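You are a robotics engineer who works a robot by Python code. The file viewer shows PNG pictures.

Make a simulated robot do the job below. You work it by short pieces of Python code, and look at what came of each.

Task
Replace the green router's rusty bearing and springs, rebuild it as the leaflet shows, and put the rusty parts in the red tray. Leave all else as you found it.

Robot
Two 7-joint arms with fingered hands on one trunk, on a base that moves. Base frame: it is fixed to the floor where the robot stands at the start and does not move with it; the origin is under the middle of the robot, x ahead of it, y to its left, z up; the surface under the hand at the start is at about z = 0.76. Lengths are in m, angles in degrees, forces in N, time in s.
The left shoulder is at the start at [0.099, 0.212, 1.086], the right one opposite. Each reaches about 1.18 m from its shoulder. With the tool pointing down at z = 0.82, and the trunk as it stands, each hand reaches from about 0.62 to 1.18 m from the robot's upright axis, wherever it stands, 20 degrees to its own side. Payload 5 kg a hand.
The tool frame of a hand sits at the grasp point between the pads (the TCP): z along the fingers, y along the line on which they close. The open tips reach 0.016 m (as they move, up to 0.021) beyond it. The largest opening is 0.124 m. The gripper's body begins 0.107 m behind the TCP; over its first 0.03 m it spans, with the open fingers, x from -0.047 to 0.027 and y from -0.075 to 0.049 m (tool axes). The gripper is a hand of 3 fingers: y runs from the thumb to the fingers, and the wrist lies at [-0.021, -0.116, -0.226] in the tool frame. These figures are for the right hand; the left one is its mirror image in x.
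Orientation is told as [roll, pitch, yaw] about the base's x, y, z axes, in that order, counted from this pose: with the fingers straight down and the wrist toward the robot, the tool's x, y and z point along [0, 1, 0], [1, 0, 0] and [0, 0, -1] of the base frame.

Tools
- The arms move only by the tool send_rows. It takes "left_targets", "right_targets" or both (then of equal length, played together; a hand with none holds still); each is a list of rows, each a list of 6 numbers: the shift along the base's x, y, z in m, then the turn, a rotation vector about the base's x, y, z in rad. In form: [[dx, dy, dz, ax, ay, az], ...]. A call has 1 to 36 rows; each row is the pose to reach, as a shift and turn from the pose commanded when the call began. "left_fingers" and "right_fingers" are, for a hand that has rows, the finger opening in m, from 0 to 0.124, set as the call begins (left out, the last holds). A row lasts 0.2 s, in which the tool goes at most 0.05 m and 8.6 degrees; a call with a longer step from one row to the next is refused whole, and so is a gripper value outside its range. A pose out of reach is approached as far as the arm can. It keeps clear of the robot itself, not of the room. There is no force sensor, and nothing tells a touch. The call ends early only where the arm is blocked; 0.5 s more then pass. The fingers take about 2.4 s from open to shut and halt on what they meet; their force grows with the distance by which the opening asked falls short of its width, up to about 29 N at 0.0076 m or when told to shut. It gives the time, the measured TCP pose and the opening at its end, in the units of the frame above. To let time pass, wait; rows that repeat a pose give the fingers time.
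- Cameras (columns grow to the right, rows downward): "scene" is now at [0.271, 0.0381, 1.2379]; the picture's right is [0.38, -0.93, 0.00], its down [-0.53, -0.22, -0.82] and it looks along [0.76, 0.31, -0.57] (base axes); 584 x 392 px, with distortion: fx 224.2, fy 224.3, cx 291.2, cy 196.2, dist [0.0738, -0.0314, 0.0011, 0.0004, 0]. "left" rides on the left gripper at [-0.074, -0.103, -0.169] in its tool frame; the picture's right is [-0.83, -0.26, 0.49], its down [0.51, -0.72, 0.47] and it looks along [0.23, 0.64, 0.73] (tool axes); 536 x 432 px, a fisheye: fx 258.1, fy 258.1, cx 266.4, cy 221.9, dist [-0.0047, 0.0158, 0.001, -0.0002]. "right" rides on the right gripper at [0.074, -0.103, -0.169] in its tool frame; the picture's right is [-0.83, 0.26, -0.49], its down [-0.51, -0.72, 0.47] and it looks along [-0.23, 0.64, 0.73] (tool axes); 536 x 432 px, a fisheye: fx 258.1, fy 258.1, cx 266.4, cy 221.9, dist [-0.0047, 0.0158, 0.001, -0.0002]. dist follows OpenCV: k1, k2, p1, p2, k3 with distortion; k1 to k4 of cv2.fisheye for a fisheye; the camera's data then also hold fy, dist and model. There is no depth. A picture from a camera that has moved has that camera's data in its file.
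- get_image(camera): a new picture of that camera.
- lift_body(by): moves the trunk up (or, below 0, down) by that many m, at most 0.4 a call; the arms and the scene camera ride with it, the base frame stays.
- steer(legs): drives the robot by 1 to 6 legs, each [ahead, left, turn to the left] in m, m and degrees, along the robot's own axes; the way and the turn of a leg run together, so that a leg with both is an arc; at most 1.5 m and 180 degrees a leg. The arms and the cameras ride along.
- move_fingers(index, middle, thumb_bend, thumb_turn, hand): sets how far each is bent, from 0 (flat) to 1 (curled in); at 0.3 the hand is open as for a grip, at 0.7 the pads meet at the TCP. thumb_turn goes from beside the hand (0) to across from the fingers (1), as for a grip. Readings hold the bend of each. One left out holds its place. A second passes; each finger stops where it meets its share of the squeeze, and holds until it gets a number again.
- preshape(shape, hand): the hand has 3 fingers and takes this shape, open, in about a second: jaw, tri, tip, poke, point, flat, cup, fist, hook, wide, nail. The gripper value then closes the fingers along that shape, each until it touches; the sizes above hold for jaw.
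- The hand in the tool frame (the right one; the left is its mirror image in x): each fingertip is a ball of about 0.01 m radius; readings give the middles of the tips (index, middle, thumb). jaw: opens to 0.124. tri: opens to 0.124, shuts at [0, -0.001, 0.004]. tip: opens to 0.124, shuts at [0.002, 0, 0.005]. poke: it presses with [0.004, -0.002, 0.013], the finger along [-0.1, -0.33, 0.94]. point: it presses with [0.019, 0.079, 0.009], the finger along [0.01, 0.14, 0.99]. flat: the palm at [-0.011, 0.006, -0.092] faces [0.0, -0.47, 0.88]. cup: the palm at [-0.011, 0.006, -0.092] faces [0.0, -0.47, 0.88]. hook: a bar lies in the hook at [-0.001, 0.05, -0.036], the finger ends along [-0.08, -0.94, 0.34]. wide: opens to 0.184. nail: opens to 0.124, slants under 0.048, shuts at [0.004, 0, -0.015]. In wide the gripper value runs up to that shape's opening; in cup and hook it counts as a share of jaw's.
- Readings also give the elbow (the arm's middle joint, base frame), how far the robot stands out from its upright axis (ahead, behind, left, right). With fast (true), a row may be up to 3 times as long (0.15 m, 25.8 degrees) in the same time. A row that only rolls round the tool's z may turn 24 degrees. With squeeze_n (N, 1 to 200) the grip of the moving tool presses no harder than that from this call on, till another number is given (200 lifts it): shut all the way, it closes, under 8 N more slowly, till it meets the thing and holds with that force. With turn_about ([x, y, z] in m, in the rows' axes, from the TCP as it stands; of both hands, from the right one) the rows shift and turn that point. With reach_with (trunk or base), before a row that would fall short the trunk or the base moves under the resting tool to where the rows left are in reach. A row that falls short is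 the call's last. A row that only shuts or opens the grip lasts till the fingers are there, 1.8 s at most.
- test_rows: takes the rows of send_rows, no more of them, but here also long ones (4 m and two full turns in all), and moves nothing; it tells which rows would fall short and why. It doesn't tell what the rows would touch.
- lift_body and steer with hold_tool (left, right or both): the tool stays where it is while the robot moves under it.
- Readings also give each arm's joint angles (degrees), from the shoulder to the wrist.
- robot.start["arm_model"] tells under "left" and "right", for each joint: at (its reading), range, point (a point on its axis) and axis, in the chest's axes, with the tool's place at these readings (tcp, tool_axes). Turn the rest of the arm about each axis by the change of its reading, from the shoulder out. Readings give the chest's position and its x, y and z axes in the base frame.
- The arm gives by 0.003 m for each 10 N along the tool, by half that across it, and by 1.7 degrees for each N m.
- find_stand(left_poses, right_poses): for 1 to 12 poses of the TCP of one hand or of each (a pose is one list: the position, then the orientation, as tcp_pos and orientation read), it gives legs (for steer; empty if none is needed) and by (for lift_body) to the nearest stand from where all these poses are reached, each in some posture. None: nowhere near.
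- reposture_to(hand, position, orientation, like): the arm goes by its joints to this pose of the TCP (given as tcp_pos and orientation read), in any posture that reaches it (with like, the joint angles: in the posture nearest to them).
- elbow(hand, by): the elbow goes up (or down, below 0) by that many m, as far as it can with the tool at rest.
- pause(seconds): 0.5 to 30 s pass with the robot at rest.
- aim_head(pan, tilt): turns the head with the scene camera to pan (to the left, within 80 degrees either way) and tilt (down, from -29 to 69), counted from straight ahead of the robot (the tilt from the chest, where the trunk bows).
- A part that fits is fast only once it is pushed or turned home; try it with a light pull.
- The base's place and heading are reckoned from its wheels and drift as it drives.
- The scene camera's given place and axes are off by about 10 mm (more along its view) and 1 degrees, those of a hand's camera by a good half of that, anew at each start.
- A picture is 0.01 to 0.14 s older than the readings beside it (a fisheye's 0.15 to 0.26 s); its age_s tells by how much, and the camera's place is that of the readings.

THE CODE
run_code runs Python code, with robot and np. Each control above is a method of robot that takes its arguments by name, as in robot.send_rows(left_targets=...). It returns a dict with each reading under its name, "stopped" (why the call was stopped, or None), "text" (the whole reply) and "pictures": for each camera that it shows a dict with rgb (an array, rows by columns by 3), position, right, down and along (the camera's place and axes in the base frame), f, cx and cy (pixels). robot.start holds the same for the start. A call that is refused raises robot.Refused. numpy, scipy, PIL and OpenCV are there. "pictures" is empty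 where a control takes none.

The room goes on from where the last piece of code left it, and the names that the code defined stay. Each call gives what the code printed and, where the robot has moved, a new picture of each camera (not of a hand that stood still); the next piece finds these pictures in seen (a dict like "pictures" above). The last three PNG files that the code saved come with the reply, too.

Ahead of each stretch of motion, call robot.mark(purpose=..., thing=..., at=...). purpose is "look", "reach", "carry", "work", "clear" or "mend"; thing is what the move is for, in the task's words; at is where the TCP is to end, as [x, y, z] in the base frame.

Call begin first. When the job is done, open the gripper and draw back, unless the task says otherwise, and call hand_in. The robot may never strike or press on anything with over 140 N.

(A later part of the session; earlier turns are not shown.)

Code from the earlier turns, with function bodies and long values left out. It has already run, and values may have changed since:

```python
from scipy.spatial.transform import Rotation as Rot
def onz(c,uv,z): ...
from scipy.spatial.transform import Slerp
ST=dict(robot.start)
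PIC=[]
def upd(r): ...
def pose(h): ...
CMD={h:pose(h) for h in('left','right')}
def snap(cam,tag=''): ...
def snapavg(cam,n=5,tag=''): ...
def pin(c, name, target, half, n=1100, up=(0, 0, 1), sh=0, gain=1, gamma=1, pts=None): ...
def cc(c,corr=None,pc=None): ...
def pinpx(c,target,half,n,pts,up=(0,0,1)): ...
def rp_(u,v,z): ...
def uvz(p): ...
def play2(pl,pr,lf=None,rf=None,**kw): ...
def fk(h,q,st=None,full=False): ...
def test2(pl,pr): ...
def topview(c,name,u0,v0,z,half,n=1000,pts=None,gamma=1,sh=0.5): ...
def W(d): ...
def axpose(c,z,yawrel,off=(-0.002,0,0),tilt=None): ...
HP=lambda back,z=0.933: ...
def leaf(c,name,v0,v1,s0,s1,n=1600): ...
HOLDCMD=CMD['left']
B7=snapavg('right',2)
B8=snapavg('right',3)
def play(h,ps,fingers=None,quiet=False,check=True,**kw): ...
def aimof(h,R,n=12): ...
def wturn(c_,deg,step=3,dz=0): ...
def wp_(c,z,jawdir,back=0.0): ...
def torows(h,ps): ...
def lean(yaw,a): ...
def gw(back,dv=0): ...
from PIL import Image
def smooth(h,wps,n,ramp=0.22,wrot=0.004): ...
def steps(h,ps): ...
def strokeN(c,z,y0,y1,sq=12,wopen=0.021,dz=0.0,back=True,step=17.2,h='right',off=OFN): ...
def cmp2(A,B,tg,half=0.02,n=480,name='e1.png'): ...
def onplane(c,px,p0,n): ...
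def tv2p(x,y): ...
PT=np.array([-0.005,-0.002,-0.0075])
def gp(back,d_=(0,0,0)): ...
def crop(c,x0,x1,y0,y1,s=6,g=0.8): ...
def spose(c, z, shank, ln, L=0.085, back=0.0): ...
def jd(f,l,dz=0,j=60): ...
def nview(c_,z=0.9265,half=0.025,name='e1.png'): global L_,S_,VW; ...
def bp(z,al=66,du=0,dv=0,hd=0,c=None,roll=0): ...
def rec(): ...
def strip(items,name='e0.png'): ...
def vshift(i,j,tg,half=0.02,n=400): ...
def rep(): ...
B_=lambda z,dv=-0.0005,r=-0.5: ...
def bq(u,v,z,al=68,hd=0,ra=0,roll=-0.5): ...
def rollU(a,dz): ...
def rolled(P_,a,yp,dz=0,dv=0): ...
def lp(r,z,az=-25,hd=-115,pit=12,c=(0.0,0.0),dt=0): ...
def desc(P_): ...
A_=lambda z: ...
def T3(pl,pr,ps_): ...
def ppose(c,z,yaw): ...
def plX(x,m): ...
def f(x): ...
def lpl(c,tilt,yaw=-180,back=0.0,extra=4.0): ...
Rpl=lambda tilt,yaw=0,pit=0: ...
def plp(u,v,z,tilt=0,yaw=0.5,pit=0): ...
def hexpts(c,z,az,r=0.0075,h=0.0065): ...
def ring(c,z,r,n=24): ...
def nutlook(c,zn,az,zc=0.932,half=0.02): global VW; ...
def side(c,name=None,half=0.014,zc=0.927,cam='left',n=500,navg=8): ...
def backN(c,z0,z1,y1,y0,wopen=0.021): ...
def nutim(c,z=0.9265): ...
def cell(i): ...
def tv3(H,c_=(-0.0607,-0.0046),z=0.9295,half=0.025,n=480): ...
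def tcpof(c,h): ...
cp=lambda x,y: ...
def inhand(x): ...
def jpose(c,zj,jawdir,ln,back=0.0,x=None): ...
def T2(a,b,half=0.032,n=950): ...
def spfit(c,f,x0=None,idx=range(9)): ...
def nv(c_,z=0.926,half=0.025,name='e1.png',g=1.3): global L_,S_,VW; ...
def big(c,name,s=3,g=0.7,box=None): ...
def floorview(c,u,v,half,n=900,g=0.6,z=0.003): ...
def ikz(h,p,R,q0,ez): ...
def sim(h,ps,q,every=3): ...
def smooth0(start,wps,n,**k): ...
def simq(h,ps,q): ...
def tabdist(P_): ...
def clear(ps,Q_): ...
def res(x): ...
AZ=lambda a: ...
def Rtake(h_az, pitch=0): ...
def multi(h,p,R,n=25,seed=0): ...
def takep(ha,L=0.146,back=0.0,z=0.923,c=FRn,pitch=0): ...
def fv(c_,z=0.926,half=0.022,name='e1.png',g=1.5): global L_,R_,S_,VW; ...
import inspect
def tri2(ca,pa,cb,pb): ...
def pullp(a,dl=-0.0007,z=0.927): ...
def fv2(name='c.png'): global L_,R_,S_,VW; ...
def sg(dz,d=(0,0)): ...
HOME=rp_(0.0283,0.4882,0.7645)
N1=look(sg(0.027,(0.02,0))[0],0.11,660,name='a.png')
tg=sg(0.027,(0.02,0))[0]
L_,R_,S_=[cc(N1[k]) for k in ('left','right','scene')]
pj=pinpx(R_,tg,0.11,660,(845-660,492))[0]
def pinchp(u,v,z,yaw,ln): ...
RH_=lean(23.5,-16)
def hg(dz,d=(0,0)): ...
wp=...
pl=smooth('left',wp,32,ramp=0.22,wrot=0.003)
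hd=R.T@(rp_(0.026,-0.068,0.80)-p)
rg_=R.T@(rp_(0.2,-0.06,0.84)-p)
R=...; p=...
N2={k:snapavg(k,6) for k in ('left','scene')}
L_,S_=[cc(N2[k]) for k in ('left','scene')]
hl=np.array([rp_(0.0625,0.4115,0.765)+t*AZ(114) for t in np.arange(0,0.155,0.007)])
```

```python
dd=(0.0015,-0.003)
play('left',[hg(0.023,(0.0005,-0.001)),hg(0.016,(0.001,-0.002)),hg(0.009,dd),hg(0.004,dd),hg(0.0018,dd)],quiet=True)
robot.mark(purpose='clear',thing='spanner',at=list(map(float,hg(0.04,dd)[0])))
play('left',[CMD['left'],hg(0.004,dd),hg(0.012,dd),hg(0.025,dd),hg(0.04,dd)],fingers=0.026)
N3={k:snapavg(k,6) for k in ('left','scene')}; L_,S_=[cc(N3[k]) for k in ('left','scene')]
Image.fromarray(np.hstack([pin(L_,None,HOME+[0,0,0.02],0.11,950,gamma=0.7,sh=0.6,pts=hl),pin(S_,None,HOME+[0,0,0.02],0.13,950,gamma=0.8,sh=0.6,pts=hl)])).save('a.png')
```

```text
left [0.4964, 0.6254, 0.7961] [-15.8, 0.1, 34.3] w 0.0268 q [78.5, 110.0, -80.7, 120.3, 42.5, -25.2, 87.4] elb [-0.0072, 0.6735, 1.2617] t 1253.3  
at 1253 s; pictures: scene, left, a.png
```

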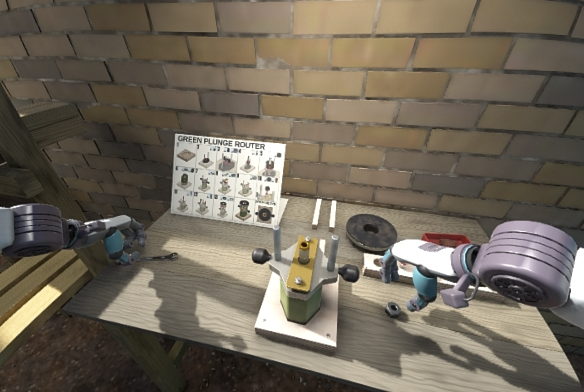

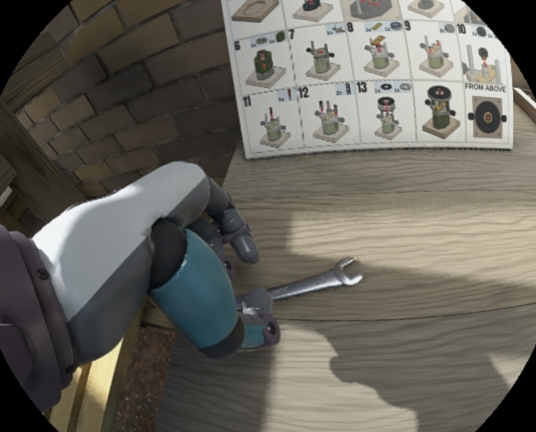

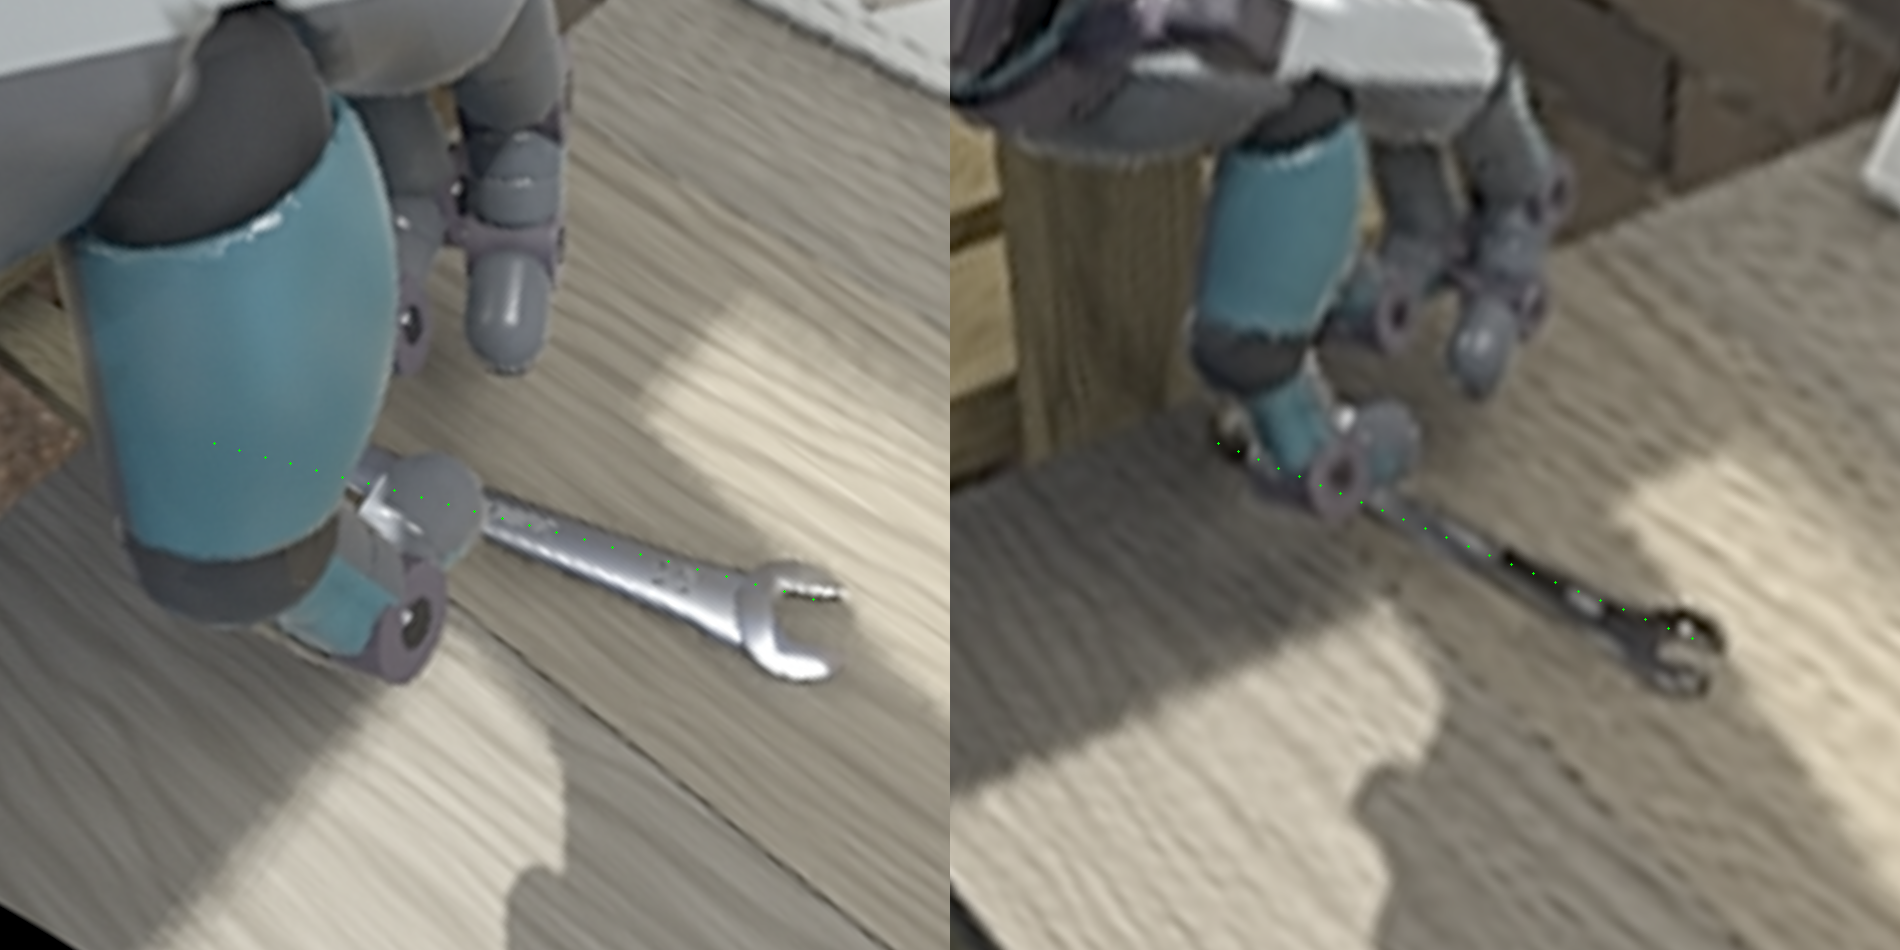

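```python
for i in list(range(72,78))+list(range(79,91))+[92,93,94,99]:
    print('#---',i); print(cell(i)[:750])
Lf=cc(snapavg('left',10)); leaf(Lf,'a.png',0.60,0.128,0.0,0.62,1900)
```

```text
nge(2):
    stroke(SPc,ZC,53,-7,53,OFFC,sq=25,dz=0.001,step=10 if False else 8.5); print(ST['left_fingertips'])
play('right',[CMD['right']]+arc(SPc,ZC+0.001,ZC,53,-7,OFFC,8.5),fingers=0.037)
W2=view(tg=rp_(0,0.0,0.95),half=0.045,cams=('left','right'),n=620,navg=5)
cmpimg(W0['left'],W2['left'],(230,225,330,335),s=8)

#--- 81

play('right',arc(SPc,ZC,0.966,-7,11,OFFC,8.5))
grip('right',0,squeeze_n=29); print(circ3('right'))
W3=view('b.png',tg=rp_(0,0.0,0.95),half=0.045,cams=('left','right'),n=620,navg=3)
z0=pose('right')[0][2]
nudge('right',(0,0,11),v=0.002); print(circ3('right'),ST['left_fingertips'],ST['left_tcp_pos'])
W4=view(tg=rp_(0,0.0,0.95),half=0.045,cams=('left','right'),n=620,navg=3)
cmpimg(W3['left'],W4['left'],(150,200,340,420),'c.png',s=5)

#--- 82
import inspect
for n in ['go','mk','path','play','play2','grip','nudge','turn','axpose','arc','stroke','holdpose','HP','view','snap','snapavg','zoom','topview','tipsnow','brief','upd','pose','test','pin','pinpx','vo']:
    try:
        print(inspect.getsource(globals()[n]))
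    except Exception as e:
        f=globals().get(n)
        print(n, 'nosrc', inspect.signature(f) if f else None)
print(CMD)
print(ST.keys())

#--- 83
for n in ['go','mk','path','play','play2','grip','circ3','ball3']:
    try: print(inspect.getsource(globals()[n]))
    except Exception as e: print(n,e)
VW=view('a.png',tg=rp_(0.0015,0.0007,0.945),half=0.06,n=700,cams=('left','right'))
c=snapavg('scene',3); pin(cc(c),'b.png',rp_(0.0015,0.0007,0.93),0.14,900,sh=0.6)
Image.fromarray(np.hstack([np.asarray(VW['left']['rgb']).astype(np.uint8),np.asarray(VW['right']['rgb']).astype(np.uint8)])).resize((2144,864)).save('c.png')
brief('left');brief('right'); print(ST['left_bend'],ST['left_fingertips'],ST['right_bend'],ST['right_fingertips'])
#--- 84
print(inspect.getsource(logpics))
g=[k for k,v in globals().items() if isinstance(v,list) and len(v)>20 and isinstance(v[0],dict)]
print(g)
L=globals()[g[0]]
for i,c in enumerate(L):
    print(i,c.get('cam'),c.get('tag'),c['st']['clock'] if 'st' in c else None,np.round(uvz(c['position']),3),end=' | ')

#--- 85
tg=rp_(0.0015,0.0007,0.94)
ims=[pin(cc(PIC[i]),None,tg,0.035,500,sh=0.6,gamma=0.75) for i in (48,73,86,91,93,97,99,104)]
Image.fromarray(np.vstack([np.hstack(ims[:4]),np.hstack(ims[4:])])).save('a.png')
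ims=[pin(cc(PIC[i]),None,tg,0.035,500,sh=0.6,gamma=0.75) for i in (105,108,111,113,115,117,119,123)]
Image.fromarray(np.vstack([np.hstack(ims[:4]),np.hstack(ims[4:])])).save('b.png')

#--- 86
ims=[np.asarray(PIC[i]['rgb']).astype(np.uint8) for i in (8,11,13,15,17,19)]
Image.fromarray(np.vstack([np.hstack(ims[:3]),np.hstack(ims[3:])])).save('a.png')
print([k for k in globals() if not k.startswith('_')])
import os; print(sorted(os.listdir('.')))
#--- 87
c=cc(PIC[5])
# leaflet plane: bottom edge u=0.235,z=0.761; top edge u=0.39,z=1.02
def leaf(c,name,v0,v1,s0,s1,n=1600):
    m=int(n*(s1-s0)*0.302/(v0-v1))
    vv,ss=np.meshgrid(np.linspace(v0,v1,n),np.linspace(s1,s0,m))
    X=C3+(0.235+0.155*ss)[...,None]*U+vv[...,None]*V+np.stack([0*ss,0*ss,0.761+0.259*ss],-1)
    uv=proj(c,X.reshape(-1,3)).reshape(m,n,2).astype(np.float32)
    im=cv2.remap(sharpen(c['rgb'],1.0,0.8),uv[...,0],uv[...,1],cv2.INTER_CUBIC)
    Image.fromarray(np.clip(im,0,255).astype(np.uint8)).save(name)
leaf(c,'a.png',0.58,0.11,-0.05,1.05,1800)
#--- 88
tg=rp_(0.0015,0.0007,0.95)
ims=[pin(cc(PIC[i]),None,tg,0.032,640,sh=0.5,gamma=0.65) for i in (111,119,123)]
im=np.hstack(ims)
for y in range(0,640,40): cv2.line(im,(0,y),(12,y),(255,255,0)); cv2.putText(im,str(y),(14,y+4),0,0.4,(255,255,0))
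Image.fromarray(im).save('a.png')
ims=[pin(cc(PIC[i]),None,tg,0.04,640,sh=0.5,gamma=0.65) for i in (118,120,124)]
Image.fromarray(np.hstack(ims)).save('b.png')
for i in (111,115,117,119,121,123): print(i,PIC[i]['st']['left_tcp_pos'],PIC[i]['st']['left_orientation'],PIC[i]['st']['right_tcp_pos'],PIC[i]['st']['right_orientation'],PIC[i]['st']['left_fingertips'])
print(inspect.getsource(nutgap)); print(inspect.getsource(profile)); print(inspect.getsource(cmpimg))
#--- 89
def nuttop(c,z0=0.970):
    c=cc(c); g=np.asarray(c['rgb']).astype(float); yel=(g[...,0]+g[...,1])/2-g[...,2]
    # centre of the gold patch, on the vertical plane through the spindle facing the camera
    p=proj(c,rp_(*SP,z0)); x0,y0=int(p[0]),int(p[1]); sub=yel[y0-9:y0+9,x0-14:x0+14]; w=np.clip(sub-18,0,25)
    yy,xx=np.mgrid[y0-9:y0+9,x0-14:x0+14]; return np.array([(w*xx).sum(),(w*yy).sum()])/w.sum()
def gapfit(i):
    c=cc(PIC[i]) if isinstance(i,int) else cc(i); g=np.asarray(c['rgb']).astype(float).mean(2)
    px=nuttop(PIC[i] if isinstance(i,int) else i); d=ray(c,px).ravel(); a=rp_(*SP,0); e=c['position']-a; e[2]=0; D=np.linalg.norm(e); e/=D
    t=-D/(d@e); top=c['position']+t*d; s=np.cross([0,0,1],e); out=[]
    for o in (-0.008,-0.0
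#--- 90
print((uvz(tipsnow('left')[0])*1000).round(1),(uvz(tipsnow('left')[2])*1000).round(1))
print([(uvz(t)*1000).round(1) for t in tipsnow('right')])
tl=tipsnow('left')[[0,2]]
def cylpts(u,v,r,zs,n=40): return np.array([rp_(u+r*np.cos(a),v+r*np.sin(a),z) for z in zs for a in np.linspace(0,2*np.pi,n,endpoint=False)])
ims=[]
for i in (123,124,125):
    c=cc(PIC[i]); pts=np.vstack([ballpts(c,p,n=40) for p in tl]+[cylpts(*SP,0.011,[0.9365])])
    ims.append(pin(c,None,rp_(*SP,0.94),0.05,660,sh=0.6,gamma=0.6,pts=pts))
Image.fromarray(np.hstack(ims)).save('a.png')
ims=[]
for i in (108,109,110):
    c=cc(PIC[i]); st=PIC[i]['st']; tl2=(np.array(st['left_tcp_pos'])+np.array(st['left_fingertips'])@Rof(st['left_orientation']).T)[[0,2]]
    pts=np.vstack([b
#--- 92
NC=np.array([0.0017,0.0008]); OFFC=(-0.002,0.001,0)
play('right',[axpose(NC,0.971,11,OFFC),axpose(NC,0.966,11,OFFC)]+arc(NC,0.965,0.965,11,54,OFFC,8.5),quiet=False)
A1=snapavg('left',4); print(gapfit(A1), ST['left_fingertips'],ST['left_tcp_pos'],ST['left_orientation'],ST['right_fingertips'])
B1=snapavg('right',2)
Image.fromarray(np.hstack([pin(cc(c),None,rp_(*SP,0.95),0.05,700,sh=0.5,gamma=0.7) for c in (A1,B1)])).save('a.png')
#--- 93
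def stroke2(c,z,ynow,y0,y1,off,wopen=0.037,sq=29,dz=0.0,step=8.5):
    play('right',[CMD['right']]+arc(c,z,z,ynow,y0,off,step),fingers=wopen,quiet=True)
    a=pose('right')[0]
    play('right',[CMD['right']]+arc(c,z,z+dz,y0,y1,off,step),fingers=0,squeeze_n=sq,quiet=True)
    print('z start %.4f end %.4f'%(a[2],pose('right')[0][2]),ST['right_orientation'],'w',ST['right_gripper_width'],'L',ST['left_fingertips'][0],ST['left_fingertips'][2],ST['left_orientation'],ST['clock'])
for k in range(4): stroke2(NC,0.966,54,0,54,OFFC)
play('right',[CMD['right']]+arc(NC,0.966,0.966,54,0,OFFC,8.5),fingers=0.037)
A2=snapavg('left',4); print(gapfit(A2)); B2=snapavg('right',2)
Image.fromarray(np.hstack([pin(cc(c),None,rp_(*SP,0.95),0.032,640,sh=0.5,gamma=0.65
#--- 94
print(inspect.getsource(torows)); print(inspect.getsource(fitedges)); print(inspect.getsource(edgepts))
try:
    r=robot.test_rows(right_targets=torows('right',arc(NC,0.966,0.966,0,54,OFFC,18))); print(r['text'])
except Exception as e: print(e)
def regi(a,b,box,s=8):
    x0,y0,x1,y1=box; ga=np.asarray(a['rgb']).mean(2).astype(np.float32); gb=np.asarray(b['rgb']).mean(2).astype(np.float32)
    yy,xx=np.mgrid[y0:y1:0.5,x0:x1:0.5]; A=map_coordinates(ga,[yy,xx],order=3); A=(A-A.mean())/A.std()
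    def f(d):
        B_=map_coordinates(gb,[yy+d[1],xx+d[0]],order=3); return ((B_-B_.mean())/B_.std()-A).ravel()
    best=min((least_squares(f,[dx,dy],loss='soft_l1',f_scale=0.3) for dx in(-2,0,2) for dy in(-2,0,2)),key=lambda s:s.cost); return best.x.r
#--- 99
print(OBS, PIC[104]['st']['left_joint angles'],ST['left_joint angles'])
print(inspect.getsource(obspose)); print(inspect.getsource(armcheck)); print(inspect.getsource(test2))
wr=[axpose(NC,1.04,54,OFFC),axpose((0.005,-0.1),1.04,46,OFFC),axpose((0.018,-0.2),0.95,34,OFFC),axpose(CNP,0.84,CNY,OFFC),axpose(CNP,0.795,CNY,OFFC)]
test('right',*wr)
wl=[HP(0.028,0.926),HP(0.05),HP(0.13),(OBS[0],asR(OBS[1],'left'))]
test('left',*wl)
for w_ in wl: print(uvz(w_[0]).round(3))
at 1253 s; pictures: a.png
```

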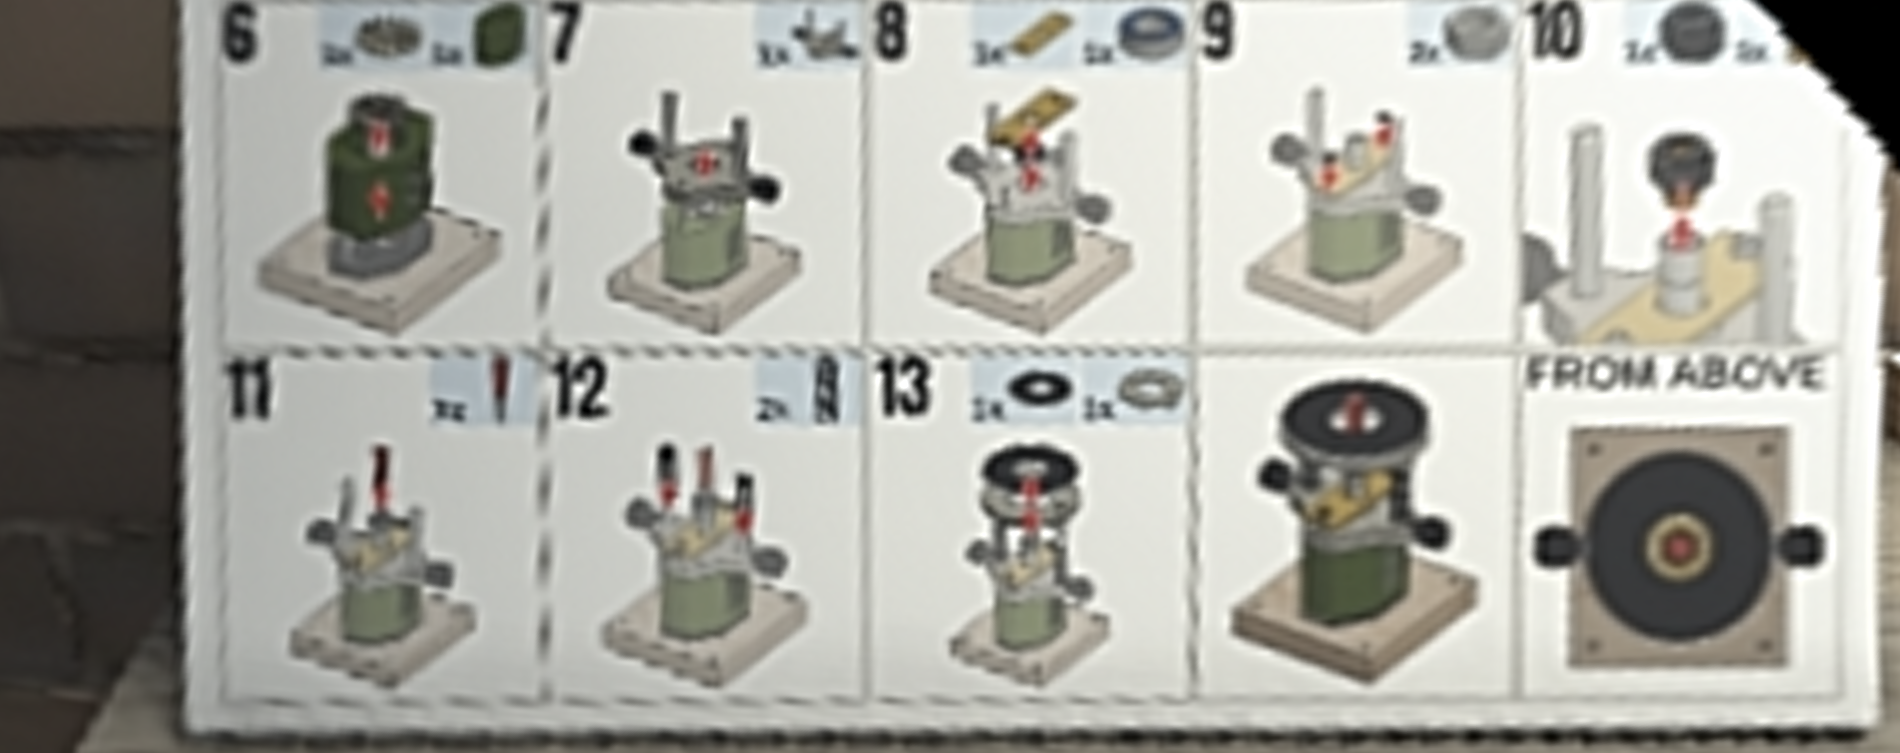

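```python
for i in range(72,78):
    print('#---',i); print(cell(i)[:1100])
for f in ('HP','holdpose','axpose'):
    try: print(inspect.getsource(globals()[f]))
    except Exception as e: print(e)
print(desc(HOLDCMD), PIC[111]['st']['left_joint angles'],PIC[111]['st']['left_fingertips'],PIC[111]['st']['left_bend'])
Rn=cc(snapavg('right',10)); 
Image.fromarray(np.hstack([pin(cc(B8),None,rp_(0.022,-0.221,0.775),0.04,640,sh=0.6,gamma=0.6),pin(Rn,None,rp_(0.022,-0.221,0.775),0.04,640,sh=0.6,gamma=0.6),pin(cc(B7),None,rp_(0.022,-0.221,0.775),0.04,640,sh=0.6,gamma=0.6)])).save('a.png')
Image.fromarray(np.hstack([topview(cc(B8),None,0.022,-0.221,0.781,0.025,640,gamma=0.6),topview(Rn,None,0.022,-0.221,0.781,0.025,640,gamma=0.6),topview(cc(N1['left']),None,0.022,-0.221,0.781,0.025,640,gamma=0.6)])).save('b.png')
print(B7['st']['right_fingertips'],B7['st']['right_gripper_width'],B7['st']['right_tcp_pos'])
```

```text
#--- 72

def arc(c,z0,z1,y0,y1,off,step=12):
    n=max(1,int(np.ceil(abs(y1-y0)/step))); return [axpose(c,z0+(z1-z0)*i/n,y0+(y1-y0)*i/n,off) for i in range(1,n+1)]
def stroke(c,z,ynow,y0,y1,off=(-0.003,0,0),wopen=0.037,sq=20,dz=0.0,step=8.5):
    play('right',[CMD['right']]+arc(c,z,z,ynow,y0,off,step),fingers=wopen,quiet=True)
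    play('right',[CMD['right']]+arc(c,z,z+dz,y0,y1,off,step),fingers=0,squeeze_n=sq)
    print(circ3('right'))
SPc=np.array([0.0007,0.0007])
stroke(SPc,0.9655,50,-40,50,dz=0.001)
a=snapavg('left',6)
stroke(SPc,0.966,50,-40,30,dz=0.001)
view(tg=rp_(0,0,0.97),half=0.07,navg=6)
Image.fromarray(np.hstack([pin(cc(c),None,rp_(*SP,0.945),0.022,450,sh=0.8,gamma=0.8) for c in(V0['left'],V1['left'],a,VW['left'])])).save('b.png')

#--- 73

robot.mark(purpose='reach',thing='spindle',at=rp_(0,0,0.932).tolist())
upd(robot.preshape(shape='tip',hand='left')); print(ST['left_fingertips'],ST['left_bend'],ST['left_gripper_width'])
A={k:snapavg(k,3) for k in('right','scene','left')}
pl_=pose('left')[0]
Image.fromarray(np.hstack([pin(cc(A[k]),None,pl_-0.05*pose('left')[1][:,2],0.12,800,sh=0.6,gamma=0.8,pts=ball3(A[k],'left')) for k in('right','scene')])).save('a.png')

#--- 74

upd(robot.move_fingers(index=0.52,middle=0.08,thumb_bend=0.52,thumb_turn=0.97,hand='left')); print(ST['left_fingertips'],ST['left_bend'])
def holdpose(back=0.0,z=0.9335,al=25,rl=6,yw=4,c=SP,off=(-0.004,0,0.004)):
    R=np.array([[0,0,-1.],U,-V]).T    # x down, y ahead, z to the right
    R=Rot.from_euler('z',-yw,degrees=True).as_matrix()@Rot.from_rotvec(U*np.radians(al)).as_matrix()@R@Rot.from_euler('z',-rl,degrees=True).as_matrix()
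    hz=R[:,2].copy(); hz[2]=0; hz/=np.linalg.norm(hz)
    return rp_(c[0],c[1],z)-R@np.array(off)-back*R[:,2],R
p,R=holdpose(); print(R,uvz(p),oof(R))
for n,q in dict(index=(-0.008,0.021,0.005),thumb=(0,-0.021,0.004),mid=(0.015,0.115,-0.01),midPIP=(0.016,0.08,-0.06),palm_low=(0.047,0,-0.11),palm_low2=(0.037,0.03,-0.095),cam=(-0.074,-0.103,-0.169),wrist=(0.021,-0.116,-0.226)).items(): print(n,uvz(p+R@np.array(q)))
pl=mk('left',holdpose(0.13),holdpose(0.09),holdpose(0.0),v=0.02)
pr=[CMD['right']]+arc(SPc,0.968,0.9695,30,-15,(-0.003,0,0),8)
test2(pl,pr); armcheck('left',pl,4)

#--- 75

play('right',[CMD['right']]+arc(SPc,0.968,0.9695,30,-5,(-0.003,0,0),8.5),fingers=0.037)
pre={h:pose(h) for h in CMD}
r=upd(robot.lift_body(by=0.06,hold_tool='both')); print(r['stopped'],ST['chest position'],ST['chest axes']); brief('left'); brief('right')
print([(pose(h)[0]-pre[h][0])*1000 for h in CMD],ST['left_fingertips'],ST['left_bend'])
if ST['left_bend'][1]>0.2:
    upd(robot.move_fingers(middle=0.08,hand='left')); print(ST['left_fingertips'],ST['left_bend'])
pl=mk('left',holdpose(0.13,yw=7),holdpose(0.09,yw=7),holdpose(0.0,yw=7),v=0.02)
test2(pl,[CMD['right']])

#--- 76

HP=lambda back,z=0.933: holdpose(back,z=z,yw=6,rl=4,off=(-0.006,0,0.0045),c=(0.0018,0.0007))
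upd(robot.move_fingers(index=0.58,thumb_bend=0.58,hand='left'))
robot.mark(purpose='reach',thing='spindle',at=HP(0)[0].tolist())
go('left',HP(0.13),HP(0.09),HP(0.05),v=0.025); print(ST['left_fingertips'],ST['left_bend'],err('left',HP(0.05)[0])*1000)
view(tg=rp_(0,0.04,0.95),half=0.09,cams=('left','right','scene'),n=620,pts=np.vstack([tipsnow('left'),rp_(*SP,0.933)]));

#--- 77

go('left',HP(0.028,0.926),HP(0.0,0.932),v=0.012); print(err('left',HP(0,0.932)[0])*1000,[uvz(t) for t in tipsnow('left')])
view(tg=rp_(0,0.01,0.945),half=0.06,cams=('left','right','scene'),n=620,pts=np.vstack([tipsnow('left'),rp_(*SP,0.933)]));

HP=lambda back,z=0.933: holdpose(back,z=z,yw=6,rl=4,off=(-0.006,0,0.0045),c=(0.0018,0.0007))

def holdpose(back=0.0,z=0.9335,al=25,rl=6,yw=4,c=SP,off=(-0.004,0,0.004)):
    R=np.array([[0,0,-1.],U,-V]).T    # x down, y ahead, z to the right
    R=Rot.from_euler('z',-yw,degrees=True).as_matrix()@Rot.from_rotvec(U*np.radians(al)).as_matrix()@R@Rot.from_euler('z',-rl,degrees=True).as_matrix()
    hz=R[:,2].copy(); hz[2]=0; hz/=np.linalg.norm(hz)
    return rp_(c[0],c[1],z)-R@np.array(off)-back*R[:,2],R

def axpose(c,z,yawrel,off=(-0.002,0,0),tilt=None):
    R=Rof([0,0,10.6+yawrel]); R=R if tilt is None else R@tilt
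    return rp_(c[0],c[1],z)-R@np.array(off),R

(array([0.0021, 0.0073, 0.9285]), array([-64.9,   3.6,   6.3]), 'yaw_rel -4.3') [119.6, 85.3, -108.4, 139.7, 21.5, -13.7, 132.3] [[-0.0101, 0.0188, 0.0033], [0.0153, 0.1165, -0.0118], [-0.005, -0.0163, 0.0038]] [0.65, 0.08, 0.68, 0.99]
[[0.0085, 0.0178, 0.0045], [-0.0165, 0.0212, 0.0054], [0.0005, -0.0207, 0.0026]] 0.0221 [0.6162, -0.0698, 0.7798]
at 1253 s; pictures: a.png, b.png
```

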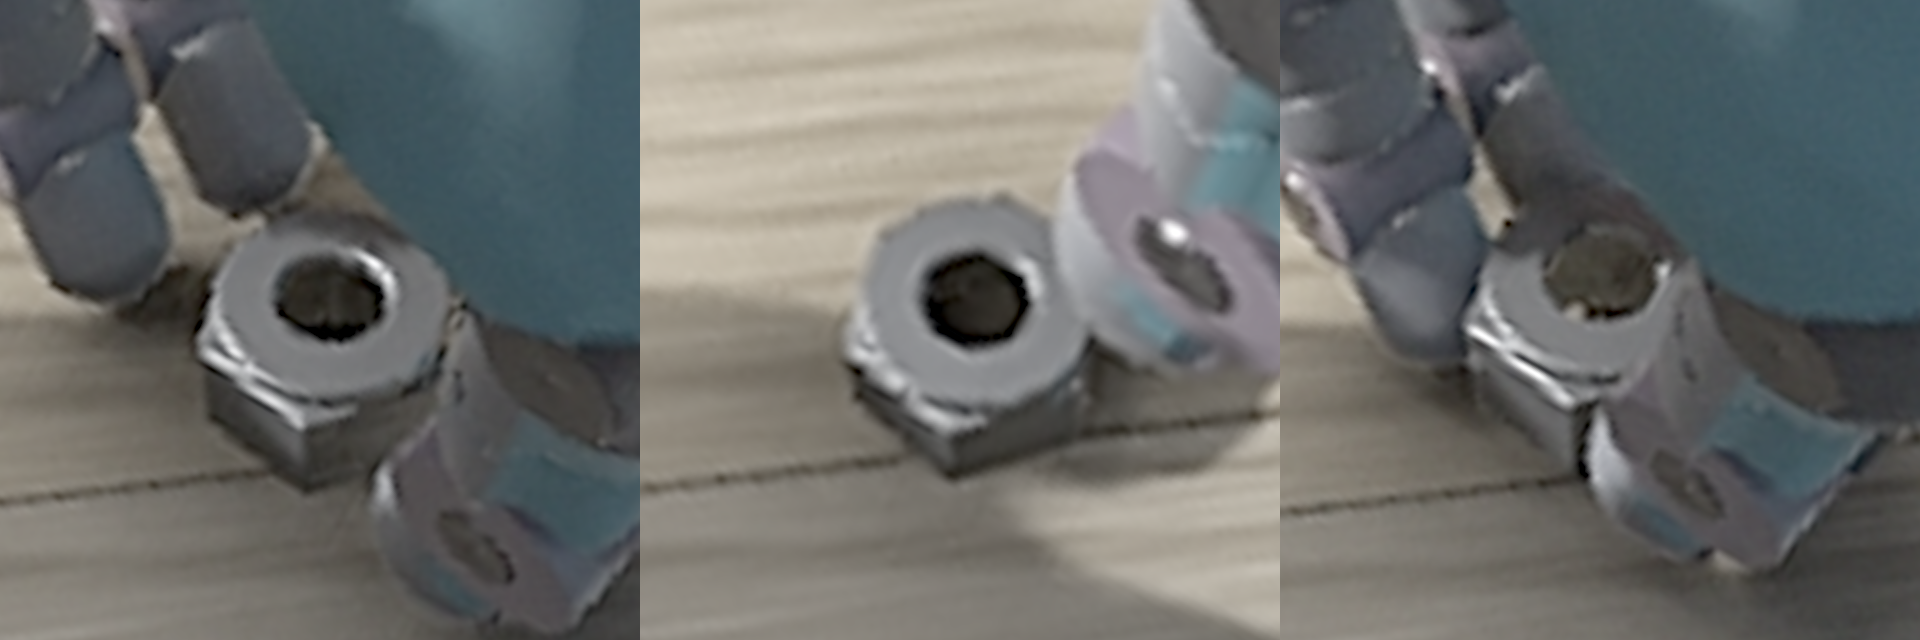

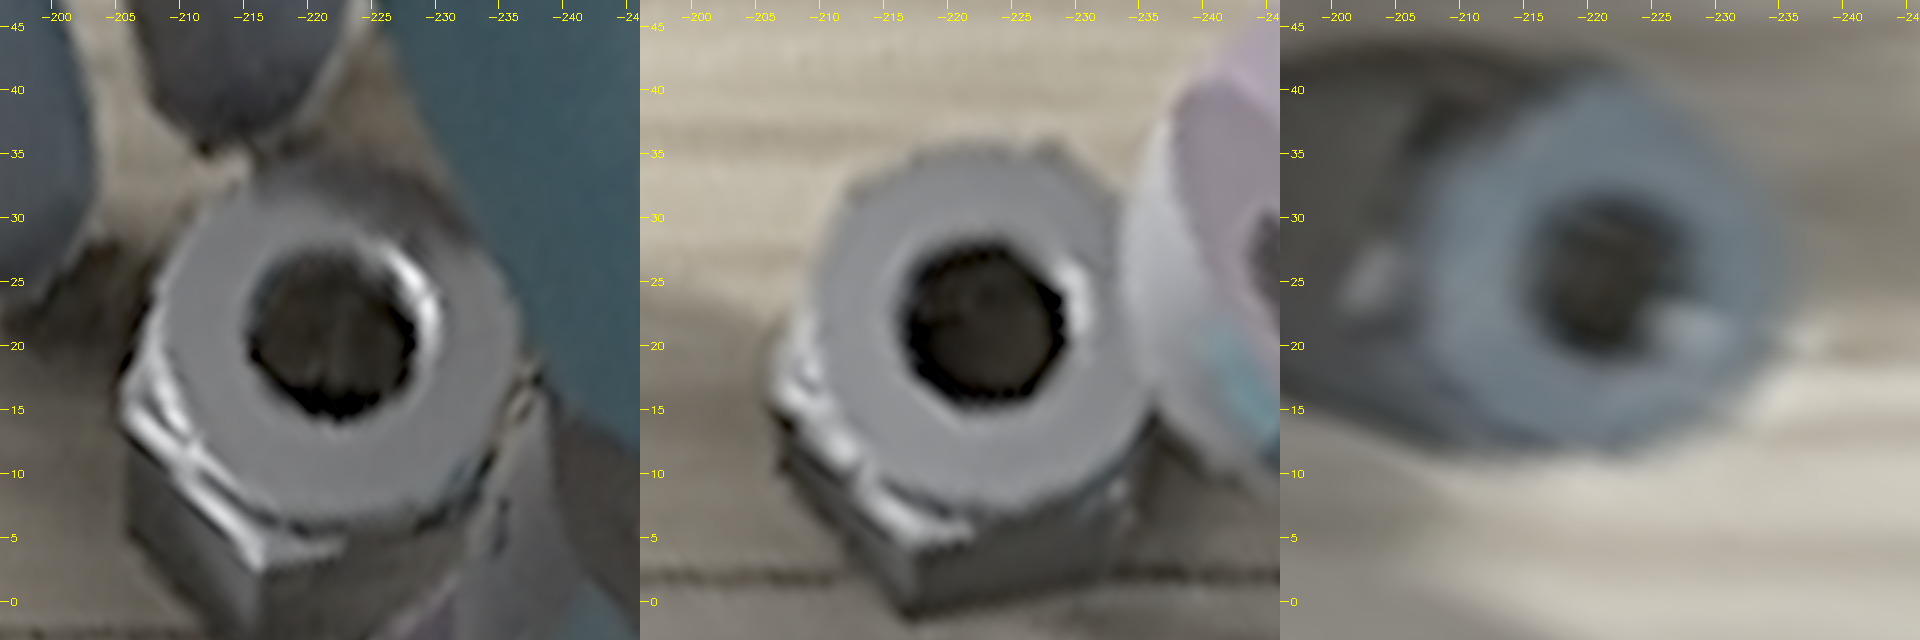

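```python
CN2=(0.021,-0.2225); OF3=(-0.004,0,0)
print([desc(HP(b)) for b in (0.13,0.05)])
R0=CMD['left'][1]; sl=Slerp([0,1],Rot.from_matrix([R0,HP(0.13)[1]])); print(np.degrees(Rot.from_matrix(HP(0.13)[1]@R0.T).magnitude()))
pl=smooth('left',[(rp_(0.035,0.42,0.86),sl([0.2]).as_matrix()[0]),(rp_(0.03,0.27,0.96),sl([0.7]).as_matrix()[0]),HP(0.14),HP(0.09),HP(0.05)],24,ramp=0.22,wrot=0.003)
pr=smooth('right',[axpose(CN2,0.82,55,OF3),axpose(CN2,0.795,68,OF3)],12,ramp=0.3,wrot=0.002)
print(steps('left',pl),steps('right',pr)); sim('left',pl,ST['left_joint angles'],3); sim('right',pr,ST['right_joint angles'],4)
test2(pl,pr)
```

```text
[(array([0.0144, 0.1245, 0.9844]), array([-64.9,   3.6,   6.3]), 'yaw_rel -4.3'), (array([0.0068, 0.0524, 0.9506]), array([-64.9,   3.6,   6.3]), 'yaw_rel -4.3')]
55.20215487812921
(np.float64(0.027), np.float64(3.9)) (np.float64(0.008), np.float64(4.2))
[ 78. 110. -80. 120.  43. -25.  87.] 0.0 elb [-0.46  0.63  1.26] wr [-0.11  0.52  1.01] tcp [0.03 0.49 0.8 ] yaw 23
[ 75. 112. -75. 122.  54. -21.  80.] 0.0 elb [-0.46  0.62  1.28] wr [-0.11  0.51  1.04] tcp [0.03 0.45 0.83] yaw 21
[ 68. 114. -66. 124.  77. -15.  65.] 0.0 elb [-0.45  0.62  1.31] wr [-0.1   0.49  1.07] tcp [0.04 0.4  0.88] yaw 16
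[ 80. 112. -70. 126. 107. -18.  39.] 0.0 elb [-0.47  0.62  1.28] wr [-0.09  0.47  1.1 ] tcp [0.03 0.33 0.93] yaw 10
[ 91. 109. -76. 128. 122. -20.  28.] 0.0 elb [-0.47  0.63  1.24] wr [-0.09  0.45  1.1 ] tcp [0.03 0.27 0.96] yaw 4
[ 94. 104. -78. 131. 128. -16.  27.] 0.0 elb [-0.44  0.63  1.21] wr [-0.08  0.4   1.09] tcp [0.02 0.19 0.98] yaw -1
[ 92.  98. -78. 134. 125. -10.  30.] 0.0 elb [-0.39  0.63  1.19] wr [-0.08  0.34  1.07] tcp [0.01 0.12 0.98] yaw -4
[ 90.  92. -79. 137.  59.  -7.  93.] 0.0 elb [-0.34  0.62  1.16] wr [-0.09  0.28  1.04] tcp [0.01 0.06 0.96] yaw -4
[ 90.  90. -80. 137.  49.  -8. 104.] 0.0 elb [-0.33  0.62  1.15] wr [-0.09  0.27  1.03] tcp [0.01 0.05 0.95] yaw -4
[101.  53. -78. 128.  56. -63.  36.] 0.0 elb [-0.31 -0.67  1.06] wr [-0.07 -0.3   1.08] tcp [ 0.02 -0.22  0.85] yaw 31
[101.  54. -79. 124.  66. -55.  16.] 0.0 elb [-0.31 -0.67  1.06] wr [-0.05 -0.32  1.06] tcp [ 0.02 -0.22  0.84] yaw 45
[100.  53. -81. 118.  80. -52. -10.] 0.0 elb [-0.31 -0.67  1.05] wr [-0.02 -0.33  1.03] tcp [ 0.02 -0.22  0.81] yaw 62
[ 99.  52. -81. 116.  85. -53. -20.] 0.0 elb [-0.3  -0.66  1.05] wr [-0.01 -0.34  1.02] tcp [ 0.02 -0.22  0.8 ] yaw 68
24 every row is in reach
left fingertips at the last pose, as now bent (base frame): [[0.576, 0.207, 0.959], [0.543, 0.249, 0.963], [0.529, 0.205, 0.961]]
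right fingertips at the last pose, as now bent (base frame): [[0.614, -0.039, 0.791], [0.637, -0.043, 0.791], [0.609, -0.107, 0.792]]
at 1253 s; pictures: scene
```

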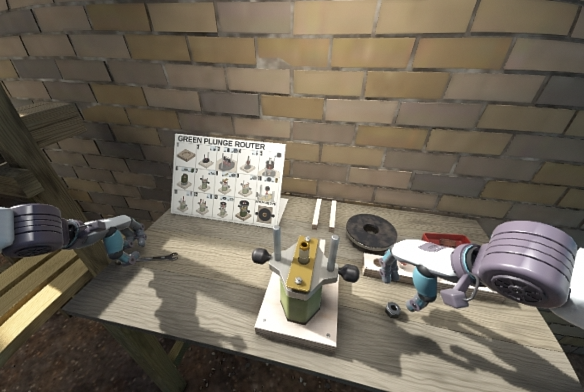

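```python
for f1,f2,z1,z2,u1 in [(0.2,0.7,0.86,0.96,0.03),(0.4,0.9,0.86,0.96,0.03),(0.1,0.4,0.86,0.96,0.03),(0.1,0.5,0.88,0.99,0.06),(0.3,0.8,0.84,0.93,0.0),(0.1,0.5,0.84,0.93,0.0)]:
    pl=smooth('left',[(rp_(u1,0.42,z1),sl([f1]).as_matrix()[0]),(rp_(u1,0.27,z2),sl([f2]).as_matrix()[0]),HP(0.14),HP(0.09),HP(0.05),HP(0.028,0.926),HP(0,0.932)],28,ramp=0.2,wrot=0.003)
    Q_=simq('left',pl,ST['left_joint angles']); print(f1,f2,z1,z2,u1,'maxdq',np.abs(np.diff(Q_[:,:7],axis=0)).max().round(0),'sum',np.abs(np.diff(Q_[:,:7],axis=0)).sum().round(0),'end',Q_[-1,:7].round(0),'q5',Q_[::3,4].round(0),'q6',Q_[::3,5].round(0))
```

```text
0.2 0.7 0.86 0.96 0.03 maxdq 29.0 sum 554.0 end [ 82.  84. -74. 138.  24. -14. 126.] q5 [ 43.  52.  71. 102. 119. 126. 131.  90.  30.  24.] q6 [-25. -22. -15. -16. -19. -18. -13.  -7. -11. -14.]
0.4 0.9 0.86 0.96 0.03 maxdq 29.0 sum 680.0 end [ 87.  84. -79. 138.  22. -14. 128.] q5 [ 44.  61. 116. 130. 142. 142. 134.  90.  28.  22.] q6 [-24. -12. -19. -24. -26. -22. -14.  -7. -10. -14.]
0.1 0.4 0.86 0.96 0.03 maxdq 29.0 sum 536.0 end [ 85.  84. -76. 138.  23. -14. 127.] q5 [ 43.  48.  57.  68.  74.  90. 121.  90.  29.  23.] q6 [-25. -25. -27. -27. -27. -19. -13.  -7. -11. -14.]
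0.1 0.5 0.88 0.99 0.06 maxdq 31.0 sum 555.0 end [ 84.  84. -76. 138.  23. -14. 127.] q5 [ 43.  51.  62.  79.  90. 101. 121.  96.  30.  23.] q6 [-25. -26. -30. -29. -29. -22. -14.  -7. -10. -14.]
0.3 0.8 0.84 0.93 0.0 maxdq 9.0 sum 359.0 end [ 46.  80. -35. 138.  42. -18. 106.] q5 [43. 52. 60. 57. 55. 56. 58. 57. 43. 42.] q6 [-24. -16.   4.  16.  24.  22.  17.   0. -13. -18.]
0.1 0.5 0.84 0.93 0.0 maxdq 29.0 sum 559.0 end [ 82.  84. -74. 138.  24. -14. 126.] q5 [ 43.  44.  50.  62.  75. 104. 126.  89.  30.  24.] q6 [-25. -25. -23. -17. -13. -12. -13.  -7. -11. -14.]
at 1253 s; pictures: none, as the robot has not moved
```

```python
res_=[]
for f1,f2,z1,z2,u1 in [(0.3,0.8,0.84,0.93,0.0),(0.4,0.9,0.85,0.93,0.0),(0.3,0.8,0.85,0.94,0.0),(0.45,0.95,0.86,0.94,-0.02),(0.25,0.7,0.85,0.93,-0.02),(0.5,1.0,0.87,0.95,0.0)]:
    pl=smooth('left',[(rp_(u1+0.02,0.42,z1),sl([f1]).as_matrix()[0]),(rp_(u1,0.27,z2),sl([f2]).as_matrix()[0]),HP(0.13),HP(0.09),HP(0.05),HP(0.028,0.926),HP(0,0.932)],28,ramp=0.2,wrot=0.003)
    Q_=simq('left',pl,ST['left_joint angles']); print(f1,f2,z1,z2,u1,'maxdq',np.abs(np.diff(Q_[:,:7],axis=0)).max().round(0),'sum',np.abs(np.diff(Q_[:,:7],axis=0)).sum().round(0),'end',Q_[-1,:7].round(0),'elb',uvz(fk('left',Q_[-1,:7],full=True)[2][3]).round(2),'q5',Q_[::3,4].round(0),'q6',Q_[::3,5].round(0))
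```

```text
0.3 0.8 0.84 0.93 0.0 maxdq 13.0 sum 400.0 end [ 47.  80. -36. 138.  41. -17. 106.] elb [-0.31  0.61  1.08] q5 [43. 55. 65. 61. 58. 60. 62. 62. 42. 41.] q6 [-24. -16.   5.  18.  26.  23.  17.  -0. -13. -17.]
0.4 0.9 0.85 0.93 0.0 maxdq 30.0 sum 702.0 end [ 91.  84. -83. 138.  20. -14. 130.] elb [-0.29  0.61  1.13] q5 [ 43.  60. 117. 131. 143. 141. 131.  88.  27.  20.] q6 [-24. -11. -18. -23. -25. -20. -14.  -7. -10. -14.]
0.3 0.8 0.85 0.94 0.0 maxdq 14.0 sum 419.0 end [ 47.  80. -36. 138.  41. -17. 107.] elb [-0.31  0.61  1.08] q5 [43. 55. 66. 62. 59. 61. 64. 64. 42. 41.] q6 [-24. -17.   5.  19.  27.  25.  18.  -0. -13. -17.]
0.45 0.95 0.86 0.94 -0.02 maxdq 38.0 sum 738.0 end [ 95.  84. -87. 138.  19. -14. 132.] elb [-0.29  0.61  1.13] q5 [ 43.  59. 120. 133. 144. 142. 131.  90.  26.  19.] q6 [-24.  -9. -21. -26. -28. -23. -15.  -8. -10. -14.]
0.25 0.7 0.85 0.93 -0.02 maxdq 10.0 sum 368.0 end [ 46.  80. -35. 138.  41. -18. 106.] elb [-0.31  0.61  1.08] q5 [43. 51. 64. 64. 62. 62. 62. 61. 43. 41.] q6 [-24. -18.  -5.   9.  18.  18.  15.   0. -13. -18.]
0.5 1.0 0.87 0.95 0.0 maxdq 17.0 sum 447.0 end [ 46.  80. -35. 138.  41. -18. 106.] elb [-0.31  0.61  1.07] q5 [44. 64. 55. 52. 51. 54. 59. 60. 43. 41.] q6 [-24.  -7.  24.  33.  39.  33.  19.   0. -13. -18.]
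at 1253 s; pictures: none, as the robot has not moved
```

```python
robot.mark(purpose='reach',thing='spindle',at=[float(x) for x in HP(0,0.932)[0]])
upd(robot.move_fingers(index=0.58,middle=0.08,thumb_bend=0.58,thumb_turn=0.97,hand='left')); print(ST['left_fingertips'],ST['left_bend'])
print(PIC[105]['st']['left_fingertips'],PIC[105]['st']['left_bend'],PIC[108]['st']['left_fingertips'])
```

```text
[[-0.009, 0.0134, -0.012], [0.0137, -0.0018, -0.0445], [-0.009, -0.0204, -0.0062]] [0.73, 0.87, 0.56, 1.0]
[[-0.0096, 0.0283, 0.0052], [0.0153, 0.1165, -0.0118], [-0.0047, -0.0317, 0.0042]] [0.57, 0.08, 0.52, 0.98] [[-0.0096, 0.0283, 0.0052], [0.0153, 0.1165, -0.0118], [-0.0047, -0.0317, 0.0042]]
at 1254 s; pictures: scene, left
```

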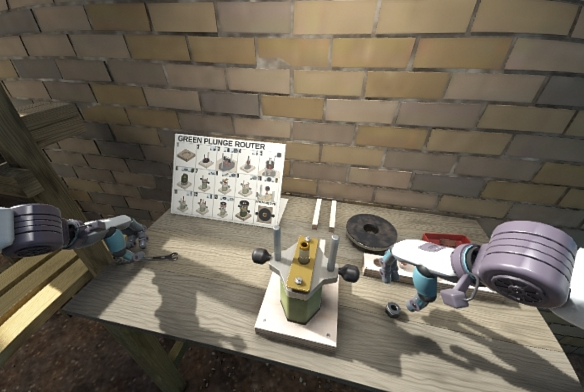

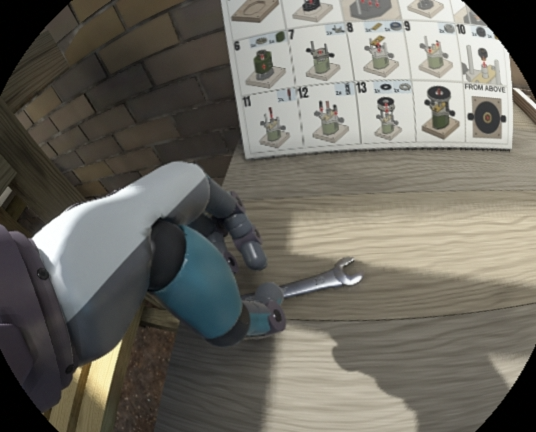

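```python
c=snap('left'); print(c['st']['left_fingertips'],c['st']['left_bend'],c['st']['clock'])
```

```text
[[-0.009, 0.0134, -0.012], [0.0137, -0.0018, -0.0445], [-0.009, -0.0204, -0.0062]] [0.73, 0.87, 0.56, 1.0] 1254.5
at 1254 s; pictures: none, as the robot has not moved
```

```python
pl=smooth('left',[(rp_(0.0,0.42,0.85),sl([0.25]).as_matrix()[0]),(rp_(-0.02,0.27,0.93),sl([0.7]).as_matrix()[0]),HP(0.135)],20,ramp=0.25,wrot=0.003)
pr=smooth('right',[axpose(CN2,0.825,55,OF3),axpose(CN2,0.80,68,OF3)],20,ramp=0.3,wrot=0.002)
Q_=simq('left',pl,ST['left_joint angles']); print(steps('left',pl),np.abs(np.diff(Q_[:,:7],axis=0)).max(),Q_[-1].round(0))
if test2(pl,pr):
    play2(pl,pr,lf=0.05,squeeze_n=29)
    upd(robot.preshape(shape='tip',hand='left')); print(ST['left_fingertips'],ST['left_bend'])
    upd(robot.move_fingers(index=0.58,middle=0.08,thumb_bend=0.58,thumb_turn=0.97,hand='left')); print(ST['left_fingertips'],ST['left_bend'])
```

```text
(np.float64(0.027), np.float64(3.9)) 7.320548437953327 [ 34. 112. -31. 133.  61.  15. 100.   0.]
20 every row is in reach
left fingertips at the last pose, as now bent (base frame): [[0.561, 0.278, 0.999], [0.541, 0.315, 0.993], [0.528, 0.27, 1.0]]
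right fingertips at the last pose, as now bent (base frame): [[0.614, -0.039, 0.796], [0.637, -0.043, 0.796], [0.609, -0.107, 0.797]]
left [0.5485, 0.2699, 0.9859] [-64.7, 3.5, 6.2] w 0.05 q [31.4, 112.8, -29.6, 133.5, 64.5, 16.0, 96.6] elb [0.1171, 0.66, 1.3375] t 1259.4  
right [0.6163, -0.0729, 0.8014] [-0.1, -0.3, 78.7] w 0.0455 q [99.6, 52.4, -81.1, 116.2, 85.7, -52.3, -19.8] elb [0.3841, -0.5658, 1.0501] t 1259.4  
[[0.0003, 0.0666, 0.004], [0.0133, -0.0039, -0.0563], [-0.0009, -0.0714, 0.0035]] [0.32, 0.93, 0.19, 0.97]
[[-0.0096, 0.0502, 0.0084], [0.0142, 0.0104, -0.0269], [-0.005, -0.0321, 0.0044]] [0.41, 0.78, 0.5, 0.99]
at 1262 s; pictures: scene, right, left
```

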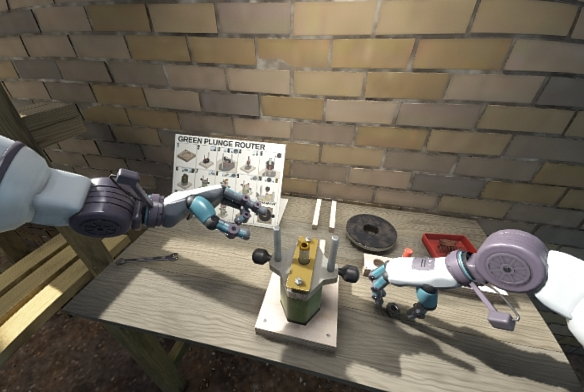

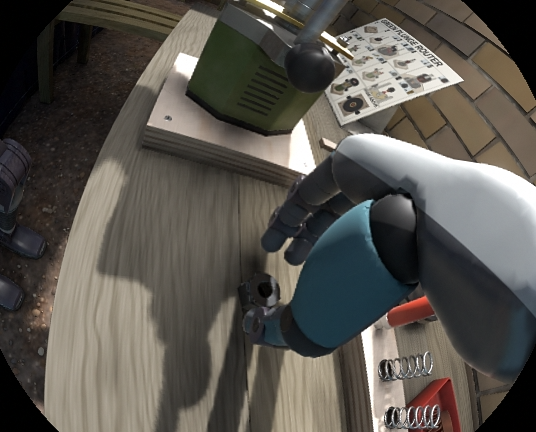

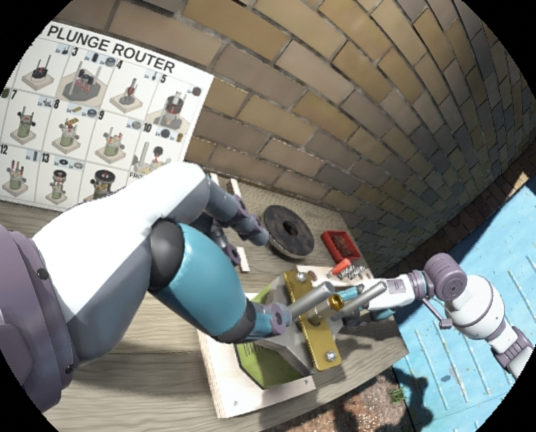

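```python
upd(robot.move_fingers(middle=0.08,hand='left')); print(ST['left_fingertips'],ST['left_bend'])
if ST['left_bend'][1]>0.2:
    upd(robot.move_fingers(middle=0.08,hand='left')); print(ST['left_fingertips'],ST['left_bend'])
c=snap('left'); print(c['st']['left_fingertips'],c['st']['left_bend'])
```

```text
[[-0.0086, 0.0299, 0.0052], [0.0146, 0.0533, -0.005], [-0.005, -0.0321, 0.0044]] [0.57, 0.45, 0.57, 0.98]
[[-0.0093, 0.0288, 0.0056], [0.0148, 0.0939, -0.004], [-0.005, -0.0321, 0.0044]] [0.57, 0.2, 0.49, 0.98]
[[-0.0093, 0.0288, 0.0056], [0.0148, 0.0939, -0.004], [-0.005, -0.0321, 0.0044]] [0.57, 0.2, 0.49, 0.98]
at 1264 s; pictures: scene, left
```

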